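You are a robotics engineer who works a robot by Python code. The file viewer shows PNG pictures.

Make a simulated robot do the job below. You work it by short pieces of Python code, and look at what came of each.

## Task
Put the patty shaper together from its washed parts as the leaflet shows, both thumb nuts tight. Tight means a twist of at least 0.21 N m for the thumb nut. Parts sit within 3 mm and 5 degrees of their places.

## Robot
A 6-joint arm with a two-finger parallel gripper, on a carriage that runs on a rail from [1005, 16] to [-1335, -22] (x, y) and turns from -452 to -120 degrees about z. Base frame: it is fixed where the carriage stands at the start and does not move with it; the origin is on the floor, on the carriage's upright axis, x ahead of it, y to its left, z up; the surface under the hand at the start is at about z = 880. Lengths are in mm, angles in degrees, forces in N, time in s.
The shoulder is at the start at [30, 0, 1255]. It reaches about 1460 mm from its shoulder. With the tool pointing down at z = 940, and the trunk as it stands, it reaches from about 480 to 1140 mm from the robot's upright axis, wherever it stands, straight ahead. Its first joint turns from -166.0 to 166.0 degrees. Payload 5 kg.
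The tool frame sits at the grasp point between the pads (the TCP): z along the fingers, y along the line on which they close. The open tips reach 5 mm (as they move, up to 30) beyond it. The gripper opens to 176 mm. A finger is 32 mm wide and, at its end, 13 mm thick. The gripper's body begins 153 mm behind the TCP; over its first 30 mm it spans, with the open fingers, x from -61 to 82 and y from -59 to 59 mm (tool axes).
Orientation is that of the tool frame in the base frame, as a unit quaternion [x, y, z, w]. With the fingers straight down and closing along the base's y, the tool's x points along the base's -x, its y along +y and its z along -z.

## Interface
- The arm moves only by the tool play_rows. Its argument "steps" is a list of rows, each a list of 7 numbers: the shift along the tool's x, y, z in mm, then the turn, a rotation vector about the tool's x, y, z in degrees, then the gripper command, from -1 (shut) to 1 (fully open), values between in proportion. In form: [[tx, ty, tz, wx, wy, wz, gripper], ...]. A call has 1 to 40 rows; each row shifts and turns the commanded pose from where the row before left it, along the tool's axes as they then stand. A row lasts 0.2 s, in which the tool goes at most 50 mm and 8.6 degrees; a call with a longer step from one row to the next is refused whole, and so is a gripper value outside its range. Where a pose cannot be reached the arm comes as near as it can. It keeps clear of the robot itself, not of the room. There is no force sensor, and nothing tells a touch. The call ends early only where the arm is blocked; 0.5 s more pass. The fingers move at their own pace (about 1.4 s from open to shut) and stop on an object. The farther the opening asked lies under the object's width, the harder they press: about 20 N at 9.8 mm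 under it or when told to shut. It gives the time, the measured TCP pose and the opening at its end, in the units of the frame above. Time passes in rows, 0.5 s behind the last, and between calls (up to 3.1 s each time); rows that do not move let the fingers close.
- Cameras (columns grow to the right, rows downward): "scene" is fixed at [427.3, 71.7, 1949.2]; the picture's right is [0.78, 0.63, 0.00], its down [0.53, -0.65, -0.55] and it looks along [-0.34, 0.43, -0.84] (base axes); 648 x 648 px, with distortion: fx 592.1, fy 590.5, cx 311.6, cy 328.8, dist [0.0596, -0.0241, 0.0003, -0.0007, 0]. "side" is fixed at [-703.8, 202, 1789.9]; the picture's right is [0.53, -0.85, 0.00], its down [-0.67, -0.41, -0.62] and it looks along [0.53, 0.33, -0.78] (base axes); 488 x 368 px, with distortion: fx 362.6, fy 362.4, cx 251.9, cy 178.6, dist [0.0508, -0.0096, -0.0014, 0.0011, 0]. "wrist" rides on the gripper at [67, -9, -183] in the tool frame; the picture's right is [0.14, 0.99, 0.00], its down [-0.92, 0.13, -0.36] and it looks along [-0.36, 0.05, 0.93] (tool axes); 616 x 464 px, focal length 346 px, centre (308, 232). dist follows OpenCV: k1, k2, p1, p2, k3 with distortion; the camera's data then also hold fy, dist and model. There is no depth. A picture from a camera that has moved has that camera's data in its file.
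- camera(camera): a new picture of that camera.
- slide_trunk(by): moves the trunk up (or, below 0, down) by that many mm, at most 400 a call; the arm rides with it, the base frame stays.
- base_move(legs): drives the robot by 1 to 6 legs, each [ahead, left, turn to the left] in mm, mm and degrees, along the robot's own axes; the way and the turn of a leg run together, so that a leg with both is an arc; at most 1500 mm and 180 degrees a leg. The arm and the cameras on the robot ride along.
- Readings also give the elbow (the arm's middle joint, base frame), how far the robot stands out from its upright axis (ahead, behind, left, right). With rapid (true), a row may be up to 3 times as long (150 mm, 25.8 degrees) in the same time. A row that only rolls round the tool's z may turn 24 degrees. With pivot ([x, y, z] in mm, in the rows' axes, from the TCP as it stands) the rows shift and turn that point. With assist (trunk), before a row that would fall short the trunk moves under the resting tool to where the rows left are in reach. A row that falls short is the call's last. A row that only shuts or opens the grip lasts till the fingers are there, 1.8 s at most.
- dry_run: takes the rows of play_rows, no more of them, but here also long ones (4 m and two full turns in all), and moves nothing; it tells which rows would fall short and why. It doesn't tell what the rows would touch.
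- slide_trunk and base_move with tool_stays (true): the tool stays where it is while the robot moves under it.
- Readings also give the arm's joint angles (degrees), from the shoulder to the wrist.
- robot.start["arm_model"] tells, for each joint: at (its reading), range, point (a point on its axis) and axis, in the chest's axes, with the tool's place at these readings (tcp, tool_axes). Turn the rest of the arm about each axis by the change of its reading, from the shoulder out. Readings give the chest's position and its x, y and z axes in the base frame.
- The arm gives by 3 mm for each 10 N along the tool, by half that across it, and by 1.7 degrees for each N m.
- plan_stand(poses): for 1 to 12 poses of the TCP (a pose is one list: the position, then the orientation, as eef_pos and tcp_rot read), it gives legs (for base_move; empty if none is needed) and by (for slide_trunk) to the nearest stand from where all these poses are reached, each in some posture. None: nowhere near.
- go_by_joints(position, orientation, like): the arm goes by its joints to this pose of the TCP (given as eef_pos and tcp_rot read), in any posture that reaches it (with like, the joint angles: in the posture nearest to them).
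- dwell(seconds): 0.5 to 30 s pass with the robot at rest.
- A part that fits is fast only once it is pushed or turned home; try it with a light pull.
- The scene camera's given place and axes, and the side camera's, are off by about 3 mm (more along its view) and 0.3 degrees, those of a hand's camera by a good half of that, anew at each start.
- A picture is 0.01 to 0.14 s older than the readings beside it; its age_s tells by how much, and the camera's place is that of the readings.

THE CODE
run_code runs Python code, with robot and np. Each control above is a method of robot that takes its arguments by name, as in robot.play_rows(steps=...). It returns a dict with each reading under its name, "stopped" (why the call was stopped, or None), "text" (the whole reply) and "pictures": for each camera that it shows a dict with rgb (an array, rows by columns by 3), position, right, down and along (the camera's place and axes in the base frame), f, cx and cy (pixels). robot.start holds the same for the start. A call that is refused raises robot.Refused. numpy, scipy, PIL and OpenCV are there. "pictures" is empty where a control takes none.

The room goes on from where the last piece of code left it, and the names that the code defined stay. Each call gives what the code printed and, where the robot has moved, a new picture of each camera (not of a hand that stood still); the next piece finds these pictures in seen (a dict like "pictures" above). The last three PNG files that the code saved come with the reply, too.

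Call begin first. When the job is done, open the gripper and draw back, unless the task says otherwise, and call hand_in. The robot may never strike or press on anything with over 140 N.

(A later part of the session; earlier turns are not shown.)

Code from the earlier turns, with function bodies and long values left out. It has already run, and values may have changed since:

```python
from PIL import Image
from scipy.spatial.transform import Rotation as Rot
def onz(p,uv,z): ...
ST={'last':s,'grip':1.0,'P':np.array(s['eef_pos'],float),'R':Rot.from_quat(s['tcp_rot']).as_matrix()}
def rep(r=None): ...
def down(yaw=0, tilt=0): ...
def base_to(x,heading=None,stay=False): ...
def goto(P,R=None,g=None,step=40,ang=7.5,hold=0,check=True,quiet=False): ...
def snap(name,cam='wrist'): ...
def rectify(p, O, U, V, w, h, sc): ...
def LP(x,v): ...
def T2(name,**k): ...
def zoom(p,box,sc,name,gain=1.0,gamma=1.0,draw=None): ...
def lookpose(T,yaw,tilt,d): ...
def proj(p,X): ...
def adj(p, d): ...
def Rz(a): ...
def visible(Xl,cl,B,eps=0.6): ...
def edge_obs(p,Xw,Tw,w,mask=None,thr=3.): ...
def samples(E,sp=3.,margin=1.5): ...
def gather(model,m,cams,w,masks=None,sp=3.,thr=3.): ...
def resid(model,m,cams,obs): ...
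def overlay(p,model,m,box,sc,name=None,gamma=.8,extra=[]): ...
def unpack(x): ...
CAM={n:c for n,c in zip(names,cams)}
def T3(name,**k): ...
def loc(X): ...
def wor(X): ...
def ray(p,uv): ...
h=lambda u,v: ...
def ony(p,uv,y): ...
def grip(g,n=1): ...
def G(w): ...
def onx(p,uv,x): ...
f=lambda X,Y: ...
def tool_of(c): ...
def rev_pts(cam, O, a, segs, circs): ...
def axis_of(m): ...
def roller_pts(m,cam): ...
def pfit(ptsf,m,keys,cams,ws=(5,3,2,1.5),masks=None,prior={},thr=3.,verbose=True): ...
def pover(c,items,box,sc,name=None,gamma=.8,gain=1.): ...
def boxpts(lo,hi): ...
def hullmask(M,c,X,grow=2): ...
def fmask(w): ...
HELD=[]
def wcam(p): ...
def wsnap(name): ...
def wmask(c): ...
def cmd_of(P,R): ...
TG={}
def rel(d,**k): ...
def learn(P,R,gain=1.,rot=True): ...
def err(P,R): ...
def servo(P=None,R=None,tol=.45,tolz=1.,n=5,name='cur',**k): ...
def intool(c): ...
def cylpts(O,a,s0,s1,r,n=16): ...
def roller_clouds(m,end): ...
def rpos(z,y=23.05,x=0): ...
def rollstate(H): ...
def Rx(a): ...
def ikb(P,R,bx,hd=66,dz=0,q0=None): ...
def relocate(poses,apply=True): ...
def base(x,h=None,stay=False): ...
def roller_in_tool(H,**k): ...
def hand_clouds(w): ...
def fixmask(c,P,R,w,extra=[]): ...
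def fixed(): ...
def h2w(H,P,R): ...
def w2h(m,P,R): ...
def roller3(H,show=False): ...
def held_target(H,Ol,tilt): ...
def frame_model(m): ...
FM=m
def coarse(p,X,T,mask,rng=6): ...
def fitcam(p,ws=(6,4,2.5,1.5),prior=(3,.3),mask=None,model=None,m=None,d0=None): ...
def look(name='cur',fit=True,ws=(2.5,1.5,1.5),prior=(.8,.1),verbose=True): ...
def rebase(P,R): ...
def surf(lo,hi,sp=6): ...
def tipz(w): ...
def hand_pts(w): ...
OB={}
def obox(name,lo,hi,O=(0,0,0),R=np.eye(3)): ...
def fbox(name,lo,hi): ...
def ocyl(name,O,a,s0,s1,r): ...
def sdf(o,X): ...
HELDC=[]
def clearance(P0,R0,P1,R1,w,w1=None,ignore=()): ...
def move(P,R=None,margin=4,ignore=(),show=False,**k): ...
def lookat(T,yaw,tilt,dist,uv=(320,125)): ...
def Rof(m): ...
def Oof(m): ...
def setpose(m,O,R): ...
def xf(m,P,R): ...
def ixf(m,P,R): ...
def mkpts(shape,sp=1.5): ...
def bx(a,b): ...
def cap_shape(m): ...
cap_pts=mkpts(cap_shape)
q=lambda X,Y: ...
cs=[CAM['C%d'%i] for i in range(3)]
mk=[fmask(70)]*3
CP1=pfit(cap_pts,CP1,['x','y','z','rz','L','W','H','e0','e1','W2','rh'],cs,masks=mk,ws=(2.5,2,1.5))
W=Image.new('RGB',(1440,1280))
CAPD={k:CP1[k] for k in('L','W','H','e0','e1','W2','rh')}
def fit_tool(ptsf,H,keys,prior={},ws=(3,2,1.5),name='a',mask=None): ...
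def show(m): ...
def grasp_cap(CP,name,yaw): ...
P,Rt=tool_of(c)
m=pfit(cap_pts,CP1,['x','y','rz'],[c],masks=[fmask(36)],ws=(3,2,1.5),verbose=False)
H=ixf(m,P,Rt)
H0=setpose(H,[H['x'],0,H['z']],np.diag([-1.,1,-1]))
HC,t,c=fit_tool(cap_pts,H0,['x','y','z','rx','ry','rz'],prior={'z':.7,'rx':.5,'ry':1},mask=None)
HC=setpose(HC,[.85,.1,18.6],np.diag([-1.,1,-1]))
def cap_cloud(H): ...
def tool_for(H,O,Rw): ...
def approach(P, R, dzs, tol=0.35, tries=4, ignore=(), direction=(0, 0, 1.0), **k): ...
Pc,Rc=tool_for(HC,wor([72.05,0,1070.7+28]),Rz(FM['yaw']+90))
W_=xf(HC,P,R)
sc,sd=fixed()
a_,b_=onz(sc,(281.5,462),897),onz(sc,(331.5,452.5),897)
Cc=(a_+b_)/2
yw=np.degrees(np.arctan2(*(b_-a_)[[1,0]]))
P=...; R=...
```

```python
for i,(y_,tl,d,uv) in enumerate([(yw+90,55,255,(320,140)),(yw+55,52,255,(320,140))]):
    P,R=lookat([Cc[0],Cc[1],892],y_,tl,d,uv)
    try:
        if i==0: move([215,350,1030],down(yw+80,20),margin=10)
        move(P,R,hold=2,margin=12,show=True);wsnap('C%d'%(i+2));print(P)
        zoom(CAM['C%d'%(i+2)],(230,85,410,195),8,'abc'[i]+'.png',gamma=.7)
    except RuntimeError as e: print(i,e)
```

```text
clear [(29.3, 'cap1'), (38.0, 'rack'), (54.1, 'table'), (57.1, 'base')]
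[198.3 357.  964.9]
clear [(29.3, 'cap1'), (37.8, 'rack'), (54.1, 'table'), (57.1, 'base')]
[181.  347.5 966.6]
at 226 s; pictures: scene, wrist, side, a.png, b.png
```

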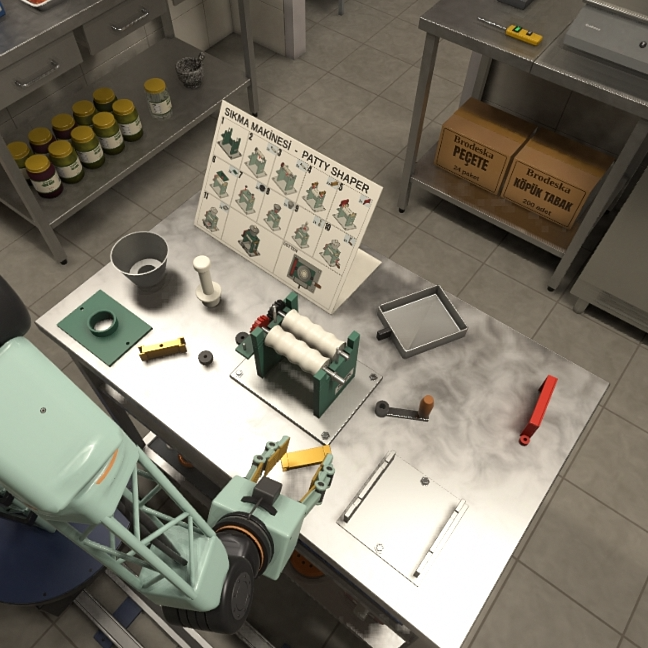

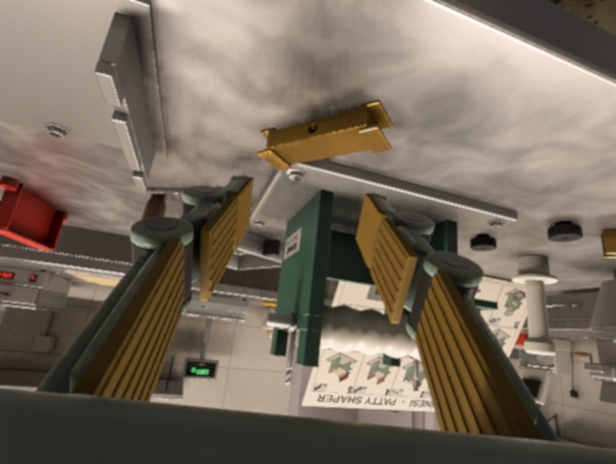

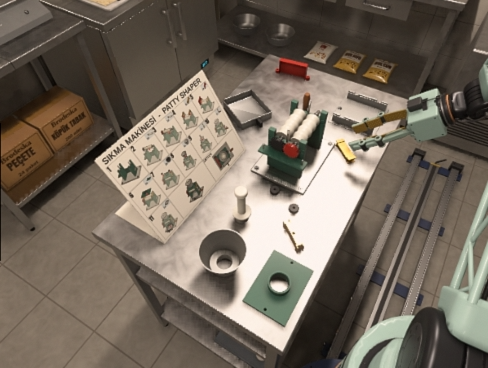

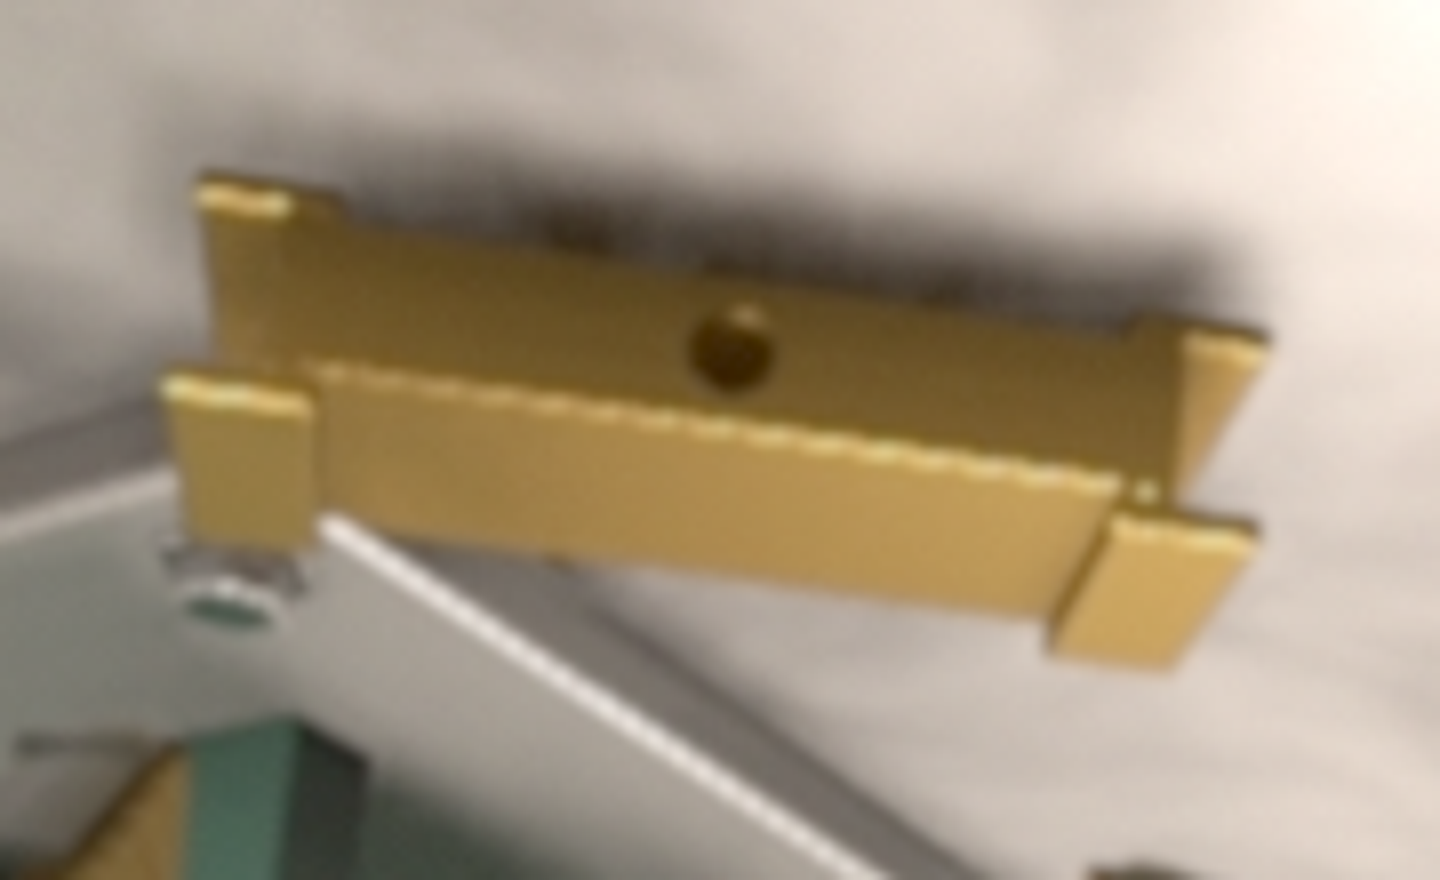

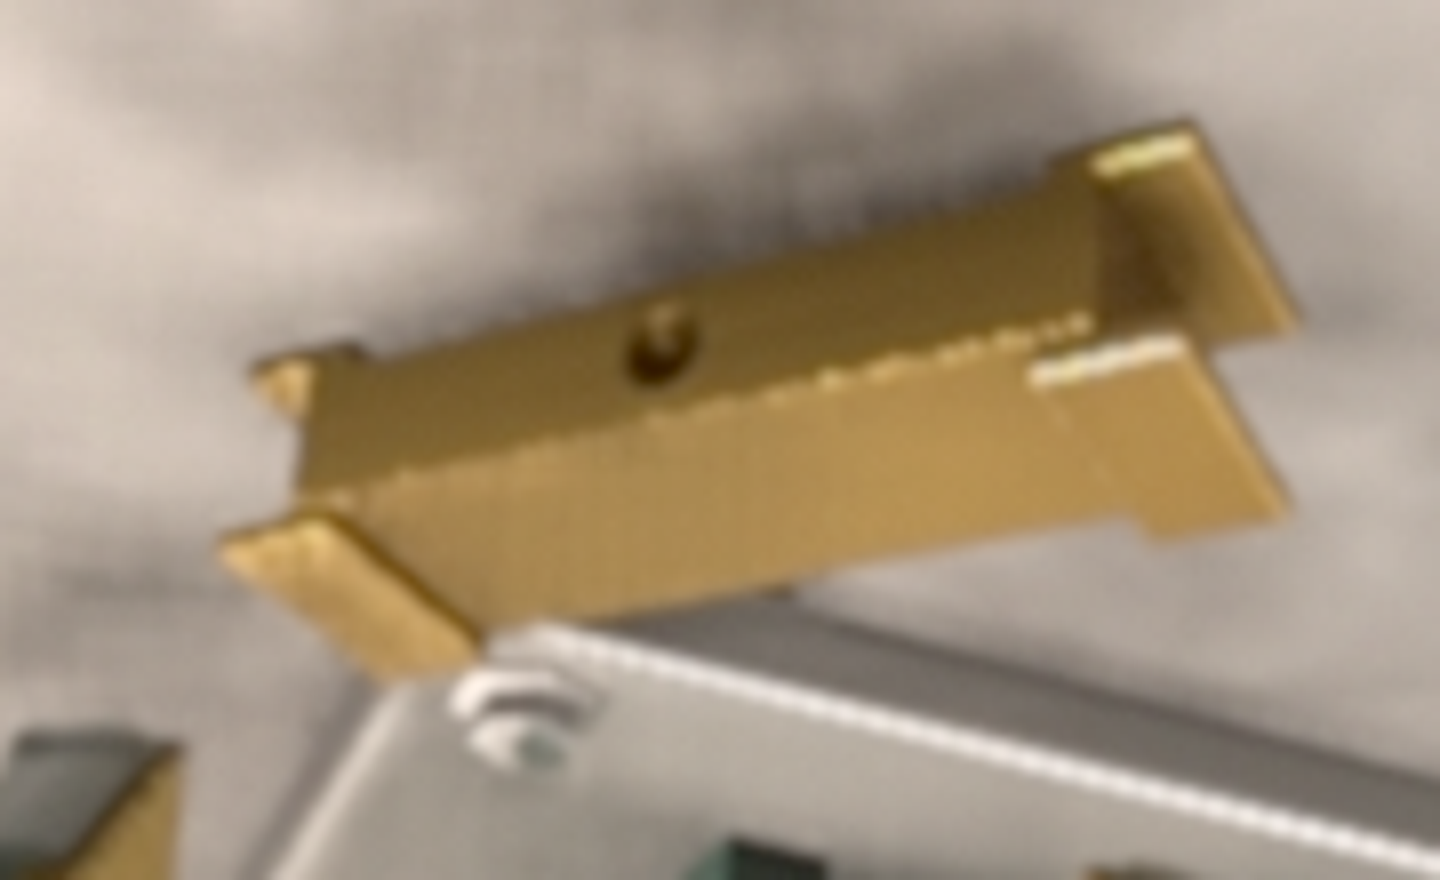

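```python
move([190,350,1030],down(yw+40,15),margin=10)
move([170,350,1030],down(10,10),margin=10)
P,R=lookat([Cc[0],Cc[1],892],5,45,275,(340,135));print(P)
move(P,R,hold=2,margin=10,show=True);wsnap('C4')
zoom(CAM['C4'],(260,70,420,200),8,'a.png',gamma=.7)
# lying pose: local z (top) toward the near face
ex=np.array([np.cos(np.radians(yw)),np.sin(np.radians(yw)),0]);ezz=np.array([ex[1],-ex[0],0]);RL=np.c_[ex,np.cross(ezz,ex),ezz]
CL=setpose(dict(CAPD),np.array([Cc[0],Cc[1],890.4])+14*ezz,RL)
def cap_shape2(m):
    E,B,C_=cap_shape(m);return E,B,C_+[((0,0,-m['H']),m['rh'],20)]
cap_pts2=mkpts(cap_shape2)
cs=[CAM['C%d'%i] for i in range(5)];mk=[fmask(70)]*5
CL=pfit(cap_pts2,CL,['x','y','z','ry'],cs,masks=mk,ws=(6,4,3))
CL=pfit(cap_pts2,CL,['x','y','z','rx','ry','rz','L','W','H','e0','e1','W2'],cs,masks=mk,ws=(2.5,2,1.5));print(show(CL))
W=Image.new('RGB',(1440,1280))
for i,j in enumerate((0,1,2,4)): W.paste(pover(cs[j],[(cap_pts2,CL)],(240,45,420,205),4),(720*(i%2),640*(i//2)))
W.save('b.png')
```

```text
[138.4 353.8 986.1]
clear [(34.5, 'postFR'), (34.5, 'wallR'), (48.8, 'cap1'), (50.2, 'rollerF')]
Traceback (most recent call last):
  File "code48", line 5, in <module>
    move(P,R,hold=2,margin=10,show=True);wsnap('C4')
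    ~~~~^^^^^^^^^^^^^^^^^^^^^^^^^^^^^^^^
  File "code39", line 69, in move
    TG['P']=P;TG['R']=R;k.setdefault('quiet',True);goto(*cmd_of(P,R),**k)
                                                   ~~~~^^^^^^^^^^^^^^^^^^
  File "code10", line 8, in goto
    if 'every row' not in t: raise RuntimeError('dry: '+t)
                             ^^^^^^^^^^^^^^^^^^^^^^^^^^^^^
RuntimeError: dry: would fall short: row 2, 3 (row 2: the arm can't take that pose from this posture; short by 20.0 mm and 13.0 degrees; another posture of the arm reaches the last pose; with assist the robot looks for a place from which the rows are in reach)
at 231 s; pictures: scene, wrist, side
```

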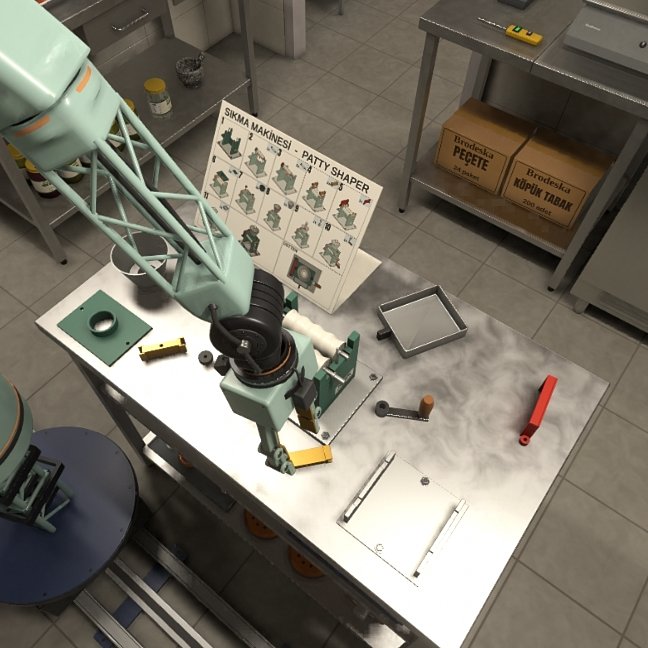

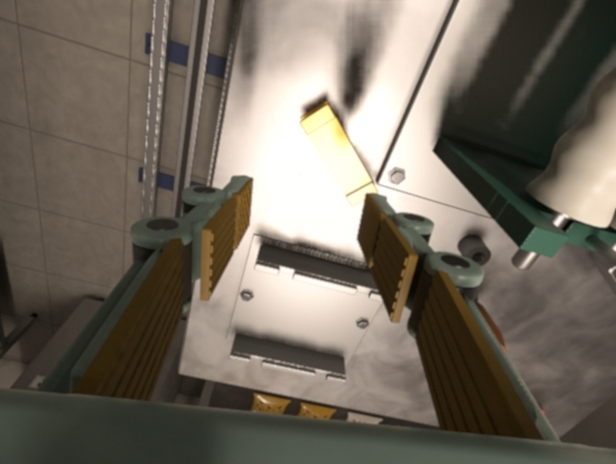

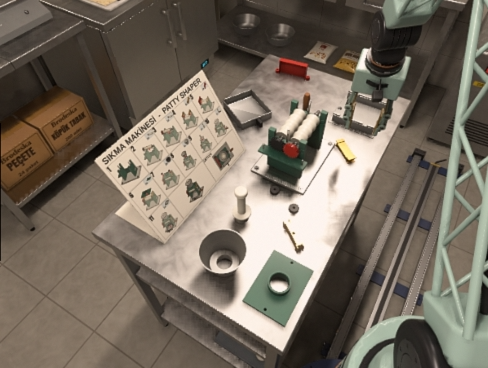

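```python
P,R=lookat([Cc[0],Cc[1],892],12,6,320,(300,345));print(P)
move([120,335,1020],R,g=G(100),margin=10)
move(P,R,hold=2,margin=10,show=True);wsnap('C4')
zoom(CAM['C4'],(250,300,350,385),12,'a.png',gamma=.7)
ex=np.array([np.cos(np.radians(yw)),np.sin(np.radians(yw)),0]);ezz=np.array([ex[1],-ex[0],0]);RL=np.c_[ex,np.cross(ezz,ex),ezz]
CL=setpose(dict(CAPD),np.array([Cc[0],Cc[1],890.4])+14*ezz,RL)
def cap_shape2(m):
    E,B,C_=cap_shape(m);return E,B,C_+[((0,0,-m['H']),m['rh'],20)]
cap_pts2=mkpts(cap_shape2)
cs=[CAM['C%d'%i] for i in range(4)];mk=[fmask(70)]*4
CL=pfit(cap_pts2,CL,['x','y','z','ry'],cs,masks=mk,ws=(6,4,3))
CL=pfit(cap_pts2,CL,['x','y','z','rx','ry','rz','L','W','H','e0','e1','W2'],cs,masks=mk,ws=(2.5,2,1.5));print(show(CL))
W=Image.new('RGB',(1440,1280))
for i,j in enumerate((0,1,2,3)): W.paste(pover(cs[j],[(cap_pts2,CL)],(240,45,420,205),4),(720*(i%2),640*(i//2)))
W.save('b.png')
```

```text
[ 33.3 334.5 941.3]
clear [(30.1, 'ledge'), (31.8, 'base'), (34.4, 'table'), (36.1, 'postFR')]
{'x': 177.59, 'y': 368.01, 'z': 890.57, 'ry': -0.1} n 1129 med 0.58
{'x': 177.69, 'y': 368.05, 'z': 891.03, 'rx': 0.31, 'ry': -0.2, 'rz': 0.13, 'L': 38.85, 'W': 6.57, 'H': 28.77, 'e0': 34.36, 'e1': 46.9, 'W2': 9.85} n 935 med 0.26
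([177.69, 368.05, 891.03], [90.31, -0.13, 49.97])
at 233 s; pictures: scene, wrist, side, a.png, b.png
```

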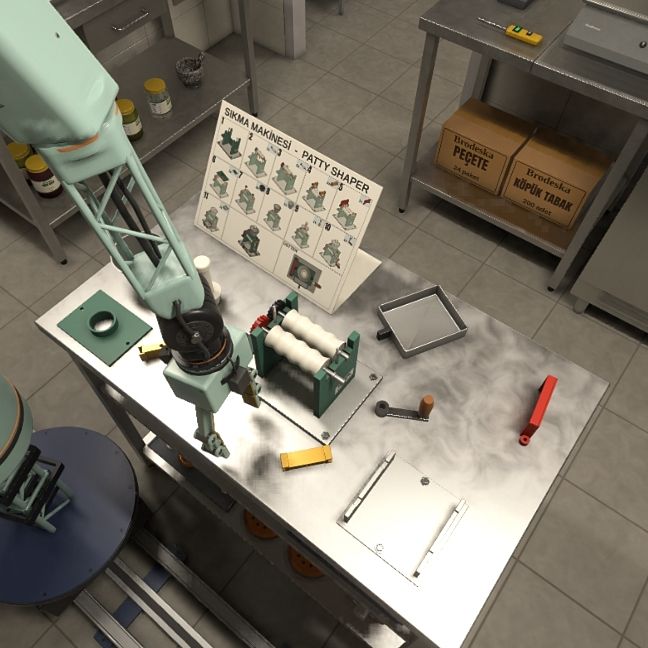

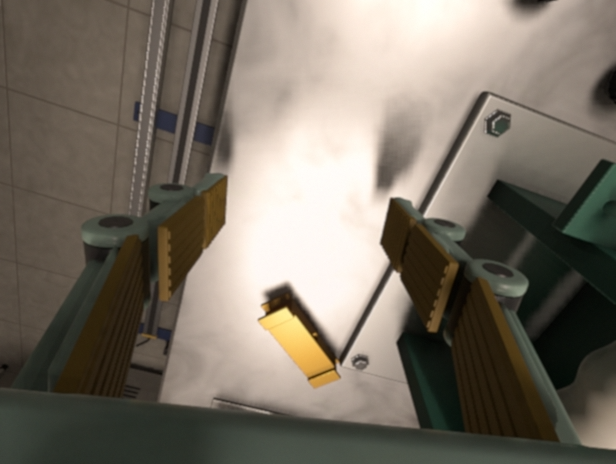

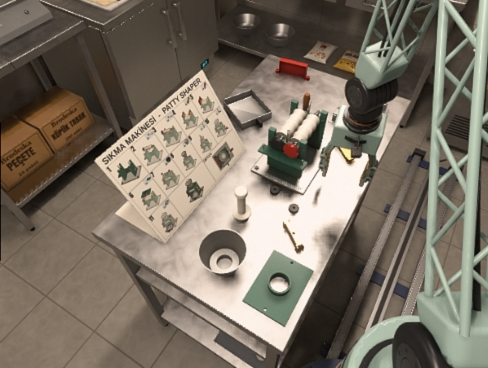

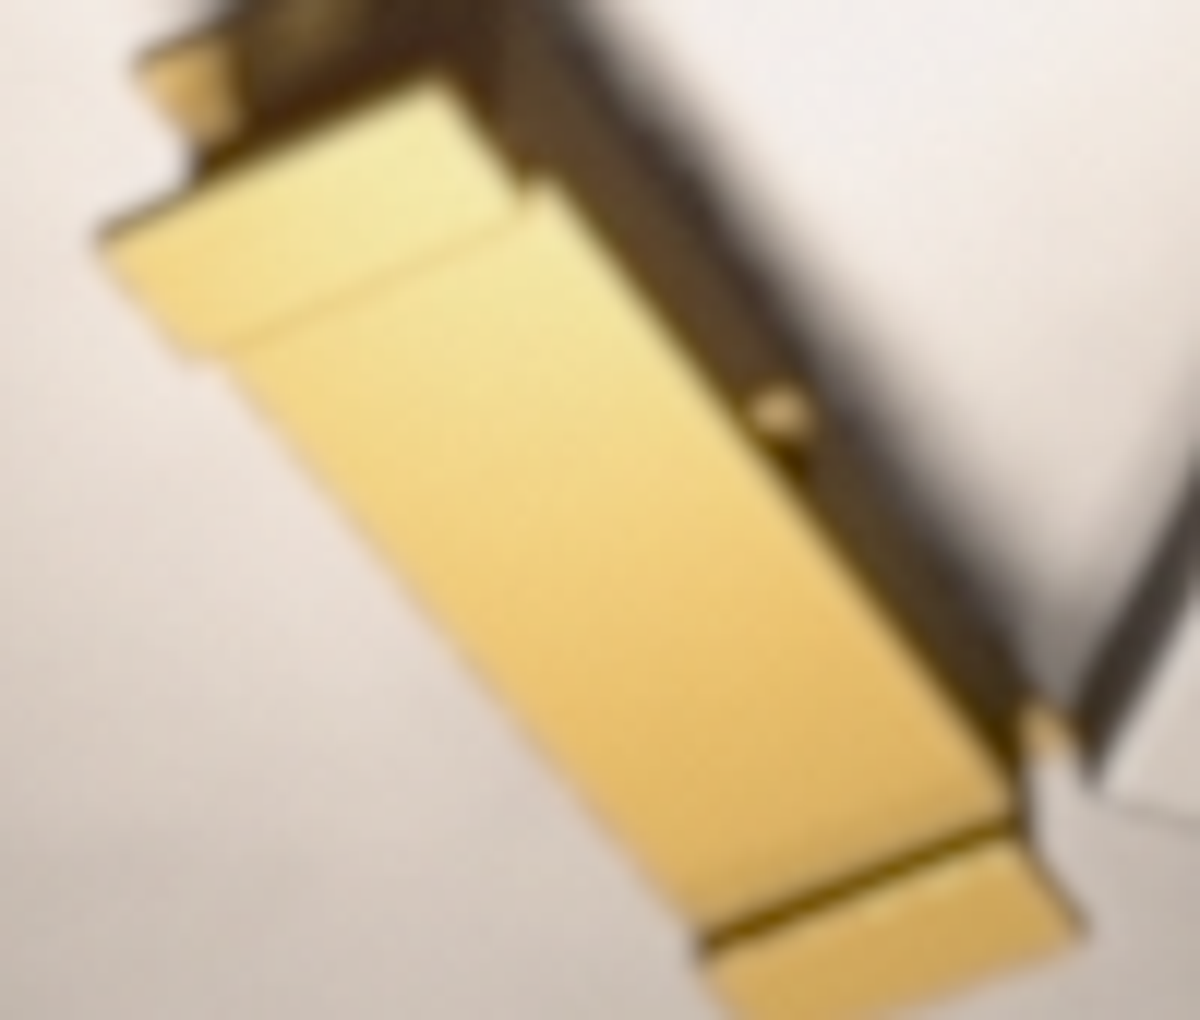

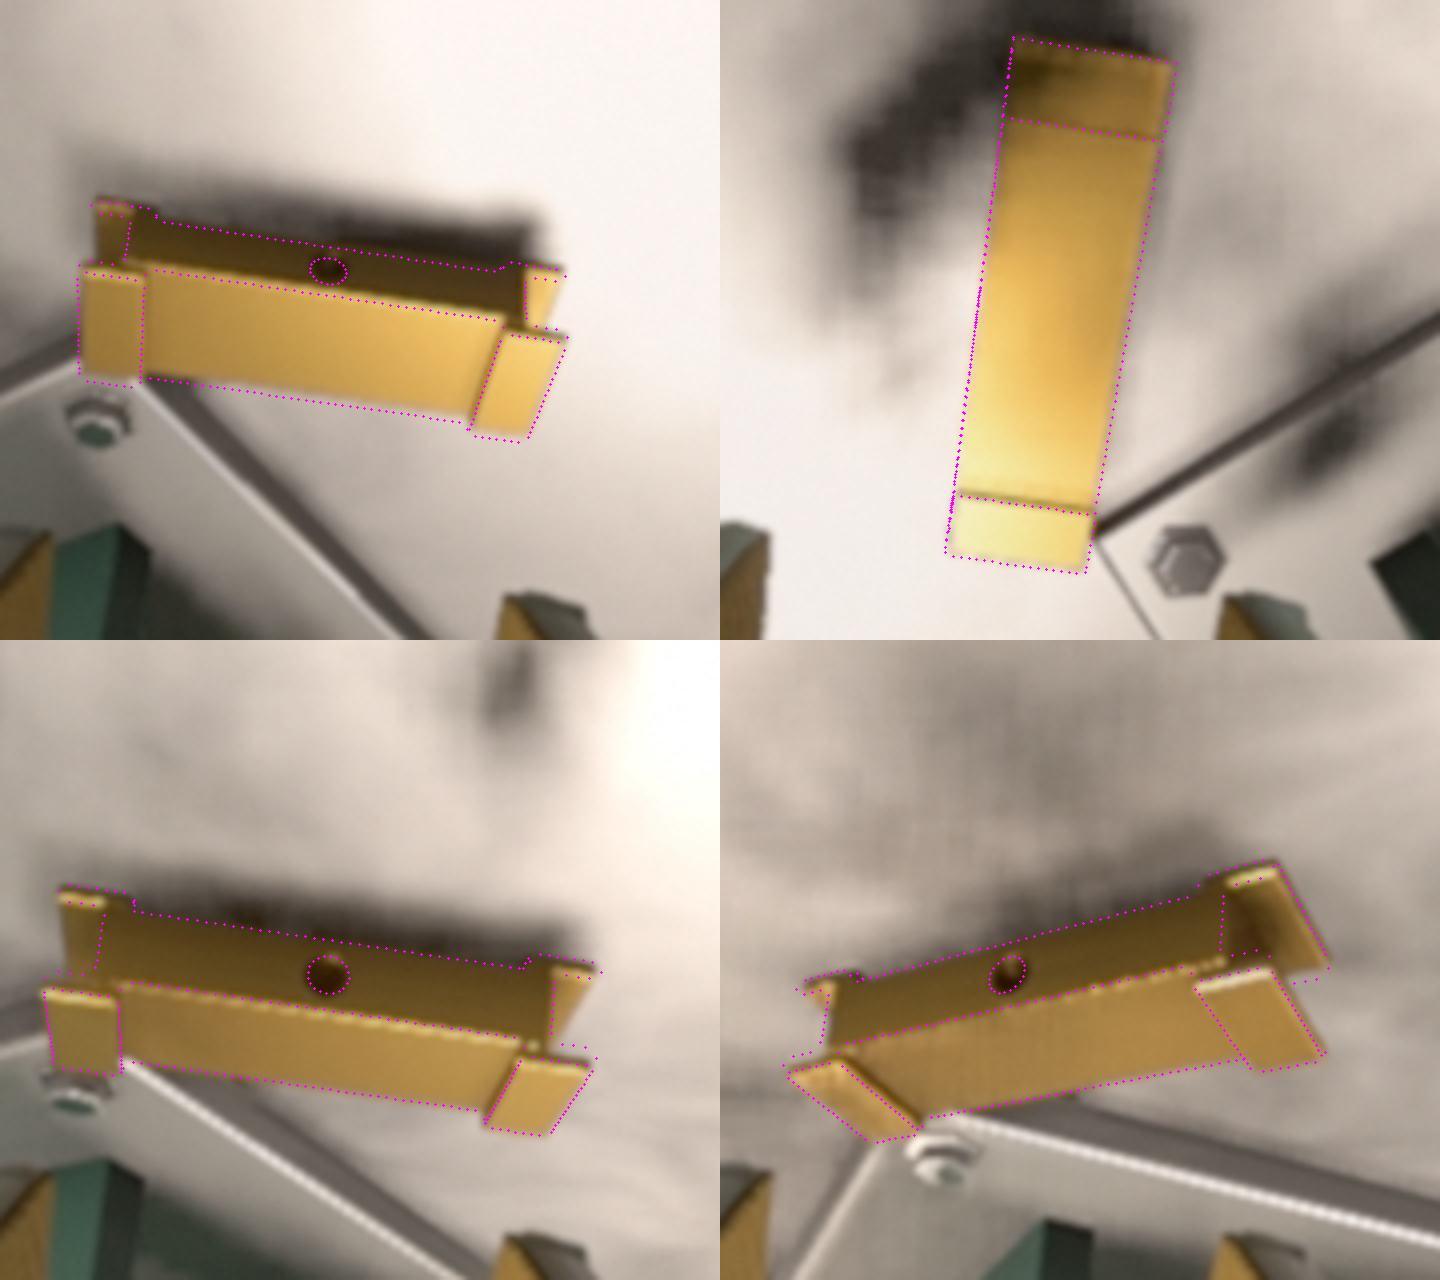

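```python
CAPD.update(H=28.6,L=39.2,W=6.9,W2=10.2,e0=34.2,e1=46.9);CL.update(CAPD)
Cc=Oof(CL)-Rof(CL)[:,2]*14.3;print(Cc)
R=down(50);T=np.array([Cc[0],Cc[1],880+2.5+29.5])-R[:,0]*.9
move([60,340,1000],g=G(42));move([170,360,1000],R,margin=10);move(T+[0,0,35],R,margin=8)
move(T+[0,0,10],R,hold=1,ignore=['cap1'],step=10,show=True)
c=wsnap('a');P,Rt=tool_of(c);m=pfit(cap_pts2,CL,['x','y','ry'],[c],masks=[fmask(42)],ws=(3,2,1.5));H=ixf(m,P,Rt);ctr=Oof(H)-Rof(H)[:,2]*14.3;print(ctr,err(P,Rt))
move(TG['P']+Rt@np.array([ctr[0]-.9,ctr[1],0])*.8+[0,0,-10-(P[2]-TG['P'][2])],step=5,hold=1,ignore=['cap1','table'],margin=2,show=True)
c=wsnap('a');P,Rt=tool_of(c);m=pfit(cap_pts2,CL,['x','y','ry'],[c],masks=[fmask(42)],ws=(3,2,1.5));H=ixf(m,P,Rt);ctr=Oof(H)-Rof(H)[:,2]*14.3;print(ctr,P)
print(grip(-1));del OB['cap1']
rel([0,0,8],step=4,ignore=['table'],margin=2)
W=Image.new('RGB',(1320,800))
for i in range(3):
    c=wsnap('h%d'%i);print(ST['last']['clock'],c['open']);m=pfit(cap_pts2,H,['x','y','z','ry','rz'],[intool(c)],masks=[fmask(c['open'])],ws=(3,2,1.5),prior={'z':2})
    W.paste(zoom(c,(255,110,365,310),4,None),(440*i,0))
    if i<2: ST['last']=robot.dwell(seconds=5)
W.save('a.png')
```

```text
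[166.7 377.2 891.1]
clear [(5.7, 'base'), (12.2, 'table'), (18.0, 'boltR-1'), (26.6, 'postFR')]
{'x': 178.11, 'y': 366.98, 'ry': -0.23} n 209 med 0.21
[ 1.1 -1.1 31.1] (array([-0.2, -0.1,  0.2]), array([-0.1,  0.2, -0. ]))
clear [(5.7, 'base'), (18.0, 'boltR-1'), (21.0, 'postFR'), (26.6, 'wallR')]
{'x': 177.94, 'y': 366.02, 'ry': -0.21} n 172 med 0.28
[ 1.6  0.1 19.9] [168.2 376.4 911. ]
28.5
241.3 28.5
{'x': 0.66, 'y': -14.42, 'z': 21.79, 'ry': 0.03, 'rz': 0.61} n 111 med 0.16
246.3 28.5
{'x': 0.65, 'y': -14.44, 'z': 21.77, 'ry': 0.05, 'rz': 0.56} n 110 med 0.16
251.3 28.5
{'x': 0.66, 'y': -14.42, 'z': 21.79, 'ry': 0.02, 'rz': 0.62} n 109 med 0.13
at 251 s; pictures: scene, wrist, side, a.png
```

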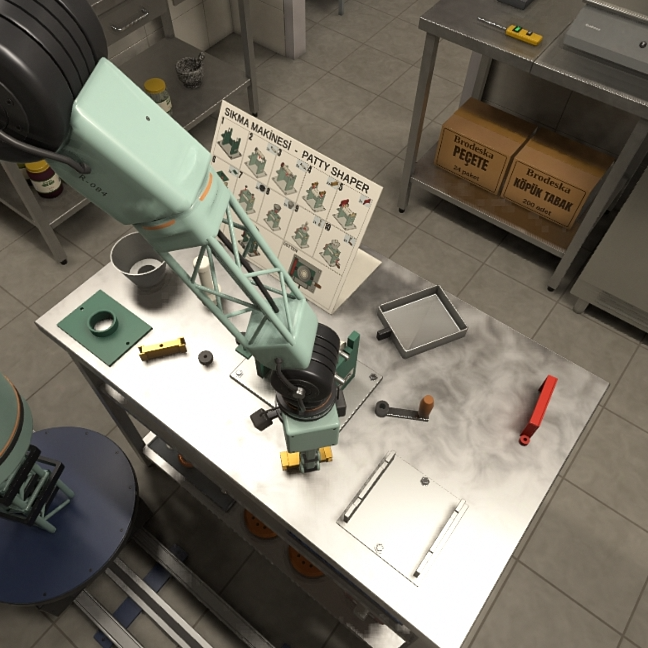

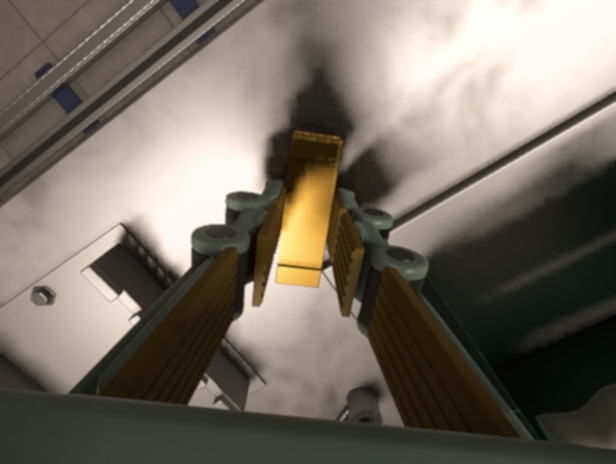

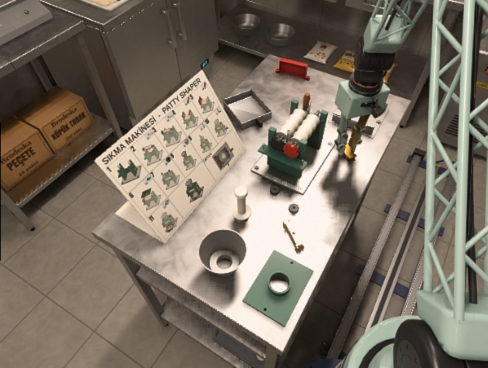

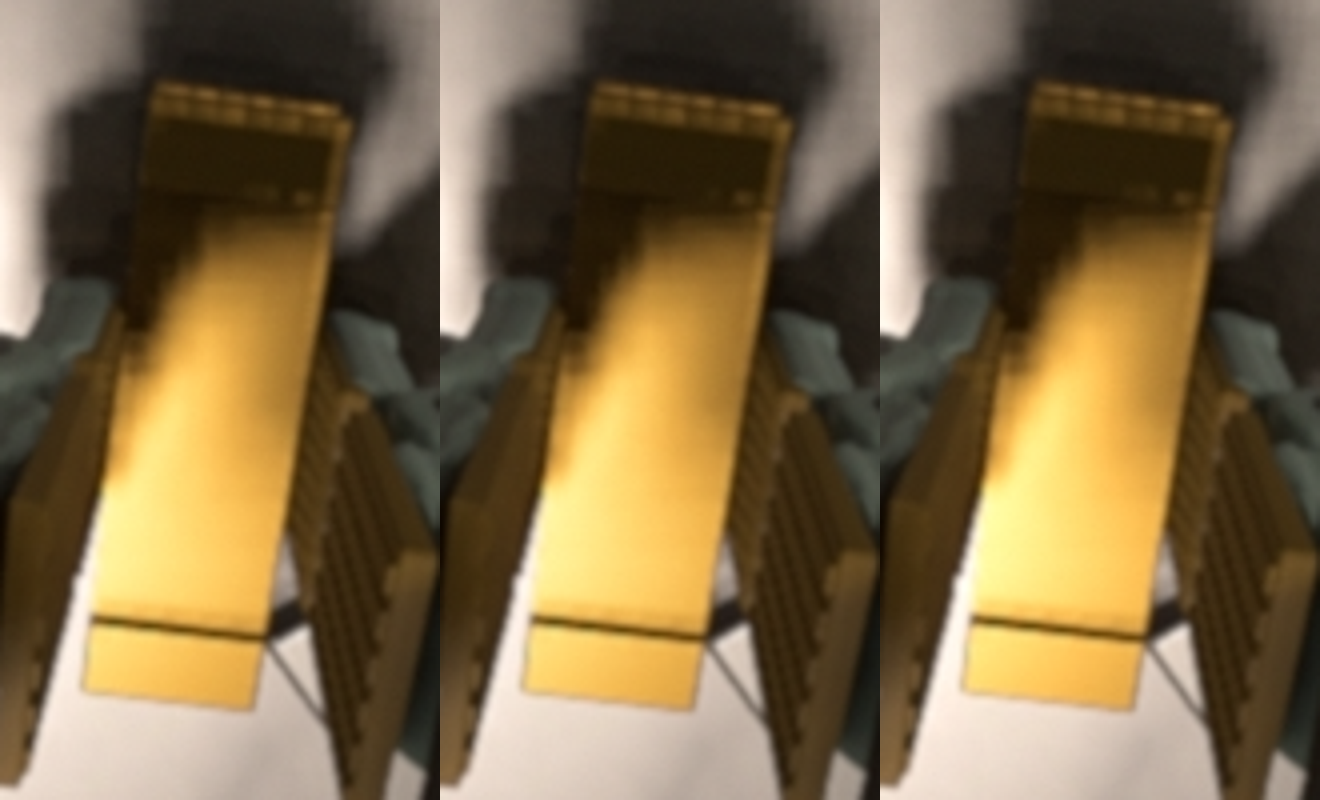

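```python
def check_hold(lo,hi):
    o=ST['last']['opening']
    if not lo<o<hi: raise RuntimeError('lost it? opening %s'%o)
H=m;HELDC[:]=[cap_cloud(H)]
rel([0,0,8],step=4,ignore=['table']);check_hold(25,32)
move([150,340,TG['P'][2]],down(30),step=12,ang=4,show=True);check_hold(25,32)
move([50,330,TG['P'][2]],down(-60),step=12,ang=4,show=True);check_hold(25,32);rep()
move([50,330,TG['P'][2]],down(-90),step=12,ang=4,show=True);check_hold(25,32);rep()
c=wsnap('h');m=pfit(cap_pts2,H,['x','y','z','ry','rz'],[intool(c)],masks=[fmask(c['open'])],ws=(3,2,1.5),prior={'z':2})
move([50,330,912.3],step=4,ignore=['table'],hold=1);grip(G(44));HELDC.clear()
c=wsnap('a');P,Rt=tool_of(c);CL=xf(m,P,Rt);CL=setpose(CL,[CL['x'],CL['y'],891],Rof(CL));print(show(CL))
rel([0,0,60],step=20,ignore=['table'])
obox('cap1',(-17,-50,870),(17,50,902),(50,330,0))
move([90,330,1010],down(0),g=G(112));move([110,330,1010],down(90),margin=10);move([110,330,1000],down(170),margin=10)
P,R=lookat([64,330,891],180,52,260,(320,140));move(P,R,hold=2,margin=10,show=True);wsnap('C0');rep()
zoom(CAM['C0'],(230,85,410,195),8,'a.png',gamma=.7)
```

```text
Traceback (most recent call last):
  File "code51", line 6, in <module>
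    rel([0,0,8],step=4,ignore=['table']);check_hold(25,32)
    ~~~^^^^^^^^^^^^^^^^^^^^^^^^^^^^^^^^^
  File "code23", line 8, in rel
    def rel(d,**k): move(TG['P']+np.array(d,float),**k)
                    ~~~~^^^^^^^^^^^^^^^^^^^^^^^^^^^^^^^
  File "code39", line 68, in move
    if cl and cl[0][0]<margin: raise RuntimeError('too near: %s'%cl[:4])
                               ^^^^^^^^^^^^^^^^^^^^^^^^^^^^^^^^^^^^^^^^^
RuntimeError: too near: [(0.8, 'base'), (12.9, 'boltR-1'), (27.6, 'postFR'), (27.7, 'wallR')]
at 251 s; pictures: none, as the robot has not moved
```

```python
rel([0,0,10],step=4,ignore=['table','base']);check_hold(25,32)
move([150,340,TG['P'][2]],down(30),step=12,ang=4,show=True);check_hold(25,32)
move([50,330,TG['P'][2]],down(-60),step=12,ang=4,show=True);check_hold(25,32);rep()
move([50,330,TG['P'][2]],down(-90),step=12,ang=4,show=True);check_hold(25,32);rep()
c=wsnap('h');m=pfit(cap_pts2,H,['x','y','z','ry','rz'],[intool(c)],masks=[fmask(c['open'])],ws=(3,2,1.5),prior={'z':2})
move([50,330,912.3],step=4,ignore=['table'],hold=1);grip(G(44));HELDC.clear()
c=wsnap('a');P,Rt=tool_of(c);CL=xf(m,P,Rt);CL=setpose(CL,[CL['x'],CL['y'],891],Rof(CL));print(show(CL))
rel([0,0,60],step=20,ignore=['table'])
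obox('cap1',(-17,-50,870),(17,50,902),(50,330,0))
move([90,330,1010],down(0),g=G(112));move([110,330,1010],down(90),margin=10);move([110,330,1000],down(170),margin=10)
P,R=lookat([64,330,891],180,52,260,(320,140));move(P,R,hold=2,margin=10,show=True);wsnap('C0');rep()
zoom(CAM['C0'],(230,85,410,195),8,'a.png',gamma=.7)
```

```text
clear [(8.4, 'base'), (12.9, 'boltR-1'), (16.8, 'table'), (27.7, 'postFR')]
clear [(16.8, 'table'), (38.5, 'base'), (50.9, 'boltR-1'), (56.4, 'postFL')]
t 258.7 pos [ 49.7 328.2 930.4] cmd [ 52.  330.5 929.5] drot [-0.03, 0.4, -0.18] open 28.5 q [82.2, 41.6, 0.0, 125.0, -0.5, 13.9, 90.8] stop None
clear [(16.8, 'table'), (37.2, 'base'), (51.0, 'postFL'), (53.8, 'postFR')]
t 260.5 pos [ 50.  328.3 930.3] cmd [ 52.  330.5 929.5] drot [0.35, 0.24, 0.25] open 28.5 q [82.3, 41.6, 0.0, 125.2, 0.3, 13.5, 119.6] stop None
{'x': 1.21, 'y': -14.55, 'z': 22.01, 'ry': -0.19, 'rz': 1.56} n 109 med 0.11
([35.69, 329.8, 891.0], [89.81, -1.96, -89.86])
clear [(32.5, 'postFR'), (32.9, 'wallR'), (45.7, 'cap1'), (47.8, 'rollerF')]
t 274.0 pos [ 98.6 333.6 967. ] cmd [101.  334.7 968. ] drot [0.14, 0.02, -0.23] open 111.6 q [92.1, 61.0, 0.0, 83.7, 16.0, 85.7, -168.1] stop None
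at 274 s; pictures: scene, wrist, side, a.png
```

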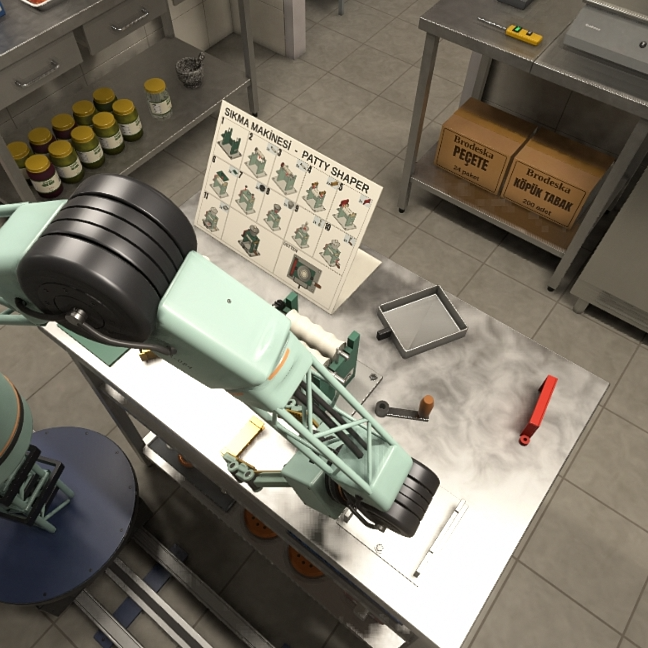

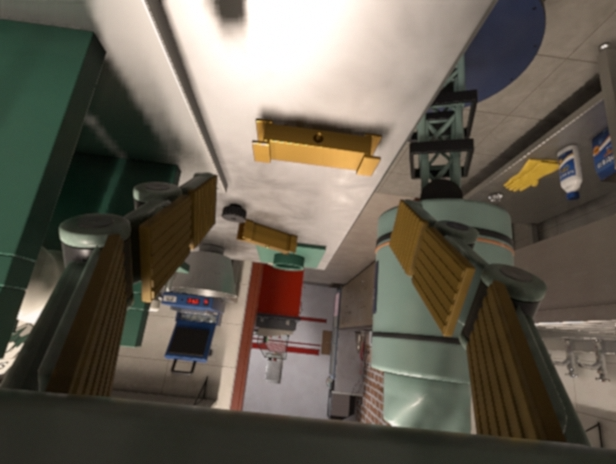

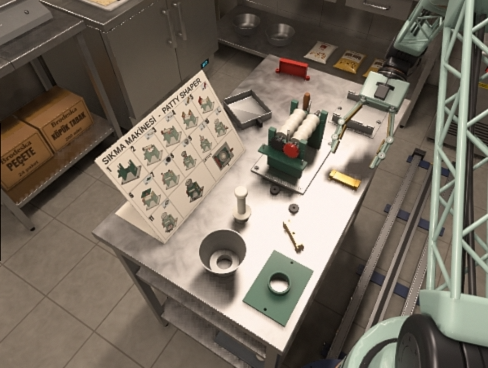

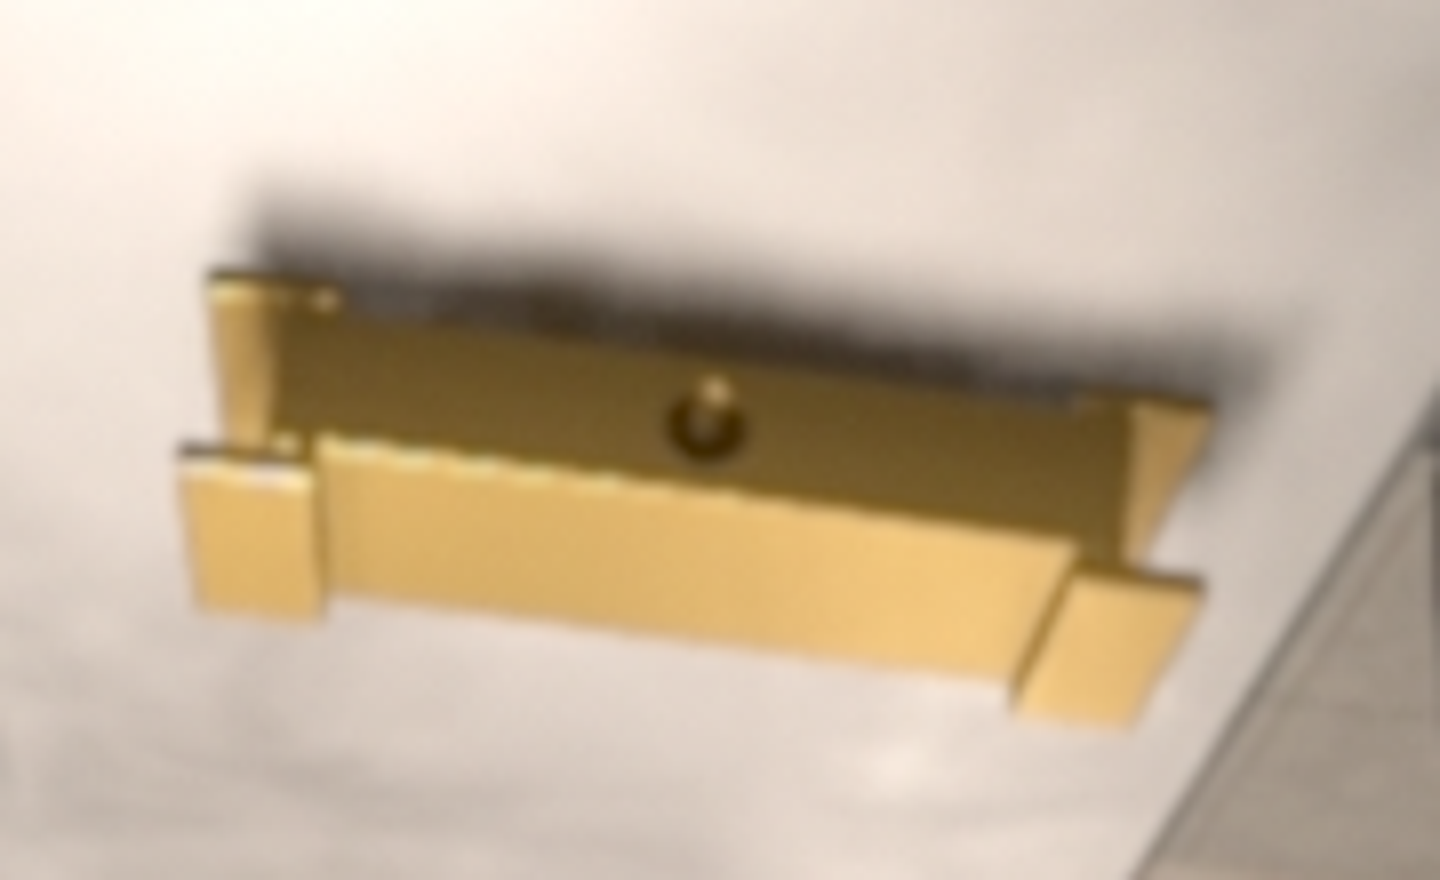

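```python
CL=setpose(CL,[35.7,329.8,891],Rz(-90)@Rx(90))
CL=pfit(cap_pts2,CL,['x','y','ry'],[CAM['C0']],masks=[fmask(112)],ws=(4,3,2,1.5));print(show(CL))
def flat_pick(CL,yaw):
    Cc=Oof(CL)-Rof(CL)[:,2]*14.3;R=down(yaw);T=np.array([Cc[0],Cc[1],912])-R[:,0]*.9
    move(T+[0,0,45],R,margin=8,g=G(44));move(T+[0,0,10],R,hold=2,ignore=['cap1'],step=12)
    c=wsnap('a');P,Rt=tool_of(c);m=pfit(cap_pts2,CL,['x','y','ry'],[c],masks=[fmask(44)],ws=(4,3,2,1.5));H=ixf(m,P,Rt);ctr=Oof(H)-Rof(H)[:,2]*14.3;print(ctr)
    move(TG['P']+Rt@np.array([ctr[0]-.9,ctr[1],0])*.8+[0,0,-10-(P[2]-TG['P'][2])],step=5,hold=1,ignore=['cap1','table'],margin=2)
    c=wsnap('a');P,Rt=tool_of(c);m=pfit(cap_pts2,m,['x','y','ry'],[c],masks=[fmask(44)],ws=(3,2,1.5));print(grip(-1));return ixf(m,P,Rt),P
move([90,330,1000],down(170),margin=10);move([60,330,1000],down(90),margin=10)
H,P=flat_pick(CL,90);check_hold(25,32);z0=TG['P'][2];del OB['cap1']
rel([0,0,8],step=4,ignore=['table']);move([45,345,TG['P'][2]],down(180),step=10,ang=4,ignore=['table']);check_hold(25,32)
move([45,345,z0+.3],step=4,ignore=['table'],hold=1);grip(G(44))
c=wsnap('a');P,Rt=tool_of(c);CL=xf(H,P,Rt);CL=setpose(CL,[CL['x'],CL['y'],891],Rof(CL));CL=pfit(cap_pts2,CL,['x','y','ry'],[c],masks=[fmask(44)],ws=(3,2,1.5));print(show(CL))
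rel([0,0,70],step=20,ignore=['table'])
obox('cap1',(-50,-17,870),(50,17,902),(45,345,0))
move([45,330,990],down(90,0),g=G(112),margin=10)
P,R=lookat([45,340,891],90,45,265,(320,150));move(P,R,hold=2,margin=10,show=True);c=wsnap('C0');rep()
CL=pfit(cap_pts2,CL,['x','y','ry'],[c],masks=[fmask(112)],ws=(3,2,1.5));print(show(CL))
```

```text
{'x': 37.9, 'y': 330.99, 'ry': 0.08} n 257 med 0.34
([37.9, 330.99, 891.0], [90.0, 0.0, -89.92])
{'x': 35.63, 'y': 330.86, 'ry': 0.39} n 214 med 0.27
[ 1.4  1.8 31.3]
{'x': 36.28, 'y': 330.01, 'ry': 0.47} n 202 med 0.25
28.4
{'x': 46.79, 'y': 331.61, 'ry': -0.52} n 186 med 0.18
([46.79, 331.61, 891.0], [89.88, 0.39, -0.01])
clear [(42.8, 'cap1'), (61.1, 'table'), (86.9, 'ledge')]
Traceback (most recent call last):
  File "code53", line 18, in <module>
    P,R=lookat([45,340,891],90,45,265,(320,150));move(P,R,hold=2,margin=10,show=True);c=wsnap('C0');rep()
                                                 ~~~~^^^^^^^^^^^^^^^^^^^^^^^^^^^^^^^^
  File "code39", line 69, in move
    TG['P']=P;TG['R']=R;k.setdefault('quiet',True);goto(*cmd_of(P,R),**k)
                                                   ~~~~^^^^^^^^^^^^^^^^^^
  File "code10", line 8, in goto
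    if 'every row' not in t: raise RuntimeError('dry: '+t)
                             ^^^^^^^^^^^^^^^^^^^^^^^^^^^^^
RuntimeError: dry: would fall short: row 4 (row 4: joint 6 at its end (1 is at the shoulder); short by 6.0 mm and 6.0 degrees; another posture of the arm reaches the last pose; with assist the robot looks for a place from which the rows are in reach)
at 294 s; pictures: scene, wrist, side
```

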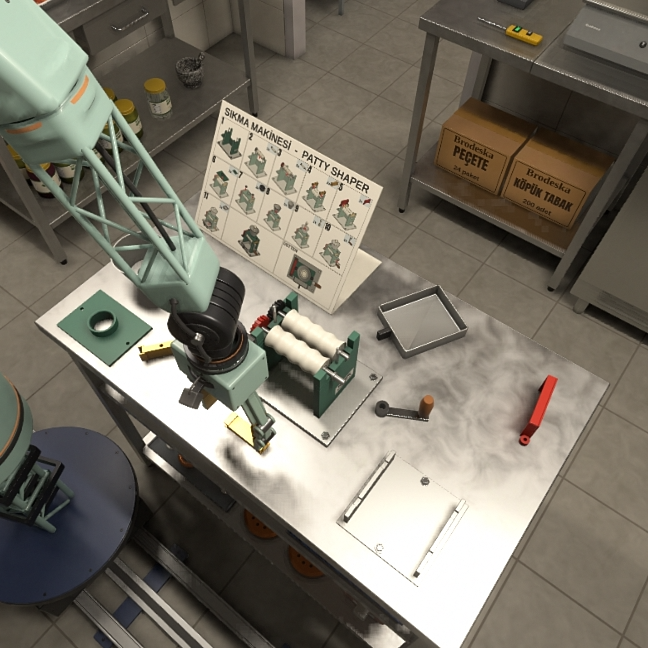

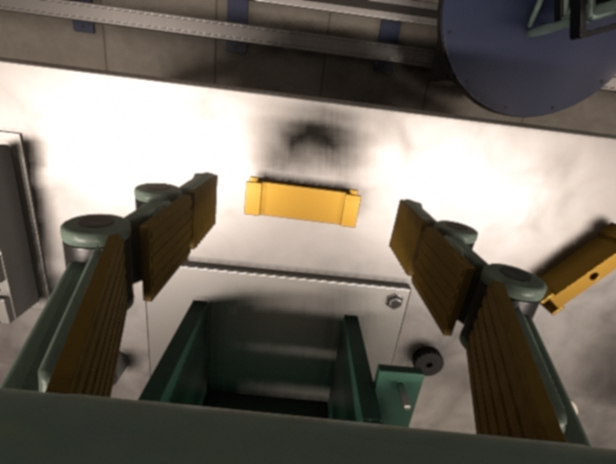

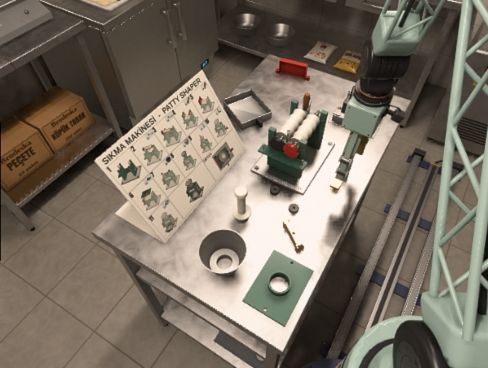

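```python
def ikpath(poses,bx,hd=112,dz=0,q0=None,n=8):
    P0,R0=poses[0];q,e=ikb(P0,R0,bx,hd,dz,q0 if q0 is not None else [80,40,0,110,0,30,0]);out=[q.copy()];mx=np.abs(q)
    for P1,R1 in poses[1:]:
        rv=Rot.from_matrix(R0.T@R1).as_rotvec()
        for i in range(1,n+1):
            q,e=ikb(np.array(P0)+(np.array(P1)-P0)*i/n,R0@Rot.from_rotvec(rv*i/n).as_matrix(),bx,hd,dz,q);mx=np.maximum(mx,np.abs(q))
        out.append(q.copy());P0,R0=np.array(P1),R1
    return out,mx
for bx_ in(-600,-700,-780):
    o,mx=ikpath([([45,330,990],down(90)),([45,326,913],down(90,45)),([45,340,935],down(90)),([45,340,935],down(0)),([60,340,913],down(0,-45))],bx_)
    print(bx_,mx);[print('  ',q) for q in o]
    print('  cap2',ikb([-217,374,920],down(50),bx_,112,0,[80,40,0,110,0,30,0]))
```

```text
-600 [105.7  66.8   0.  118.6  87.9  85.2 168.2]
   [ 86.6  41.2   0.  110.2   0.   28.6 -64.6]
   [ 105.7   53.3    0.   118.4   87.9   44.7 -168.2]
   [ 85.9  45.6   0.  110.    0.   24.4 -63.9]
   [ 85.9  45.6   0.  110.    0.   24.4  26.1]
   [92.5 66.8  0.  71.3 13.7 85.2 12.9]
  cap2 (array([ 69.9,  40.5,   0. , 135.8,   0. ,   3.6,  -8. ]), np.float64(0.0))
-700 [106.4  75.7   0.  105.   76.9  99.7 153.5]
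   [ 89.5  46.2   0.   96.9   0.   36.9 -67.5]
   [ 106.4   56.2    0.   104.9   76.9   46.3 -153.5]
   [ 88.8  50.1   0.   96.7   0.   33.2 -66.9]
   [88.8 50.1  0.  96.7  0.  33.2 23.2]
   [94.2 75.7  0.  47.9 12.7 99.7 15. ]
  cap2 (array([ 76.1,  42.4,   0. , 126. ,   0. ,  11.6, -14.1]), np.float64(0.0))
-780 [106.9  91.2   0.   93.1  69.1 121.  142.5]
   [ 91.4  51.    0.   84.8   0.   44.2 -69.4]
   [ 106.9   59.6    0.    93.    69.1   48.9 -142.5]
   [ 90.8  54.6   0.   84.6   0.   40.8 -68.8]
   [90.8 54.6  0.  84.6  0.  40.8 21.2]
   [ 95.4  91.2   0.    9.4  13.9 121.   19.4]
  cap2 (array([ 80. ,  44.6,   0. , 117.3,   0. ,  18.1, -18. ]), np.float64(0.0))
at 294 s; pictures: none, as the robot has not moved
```

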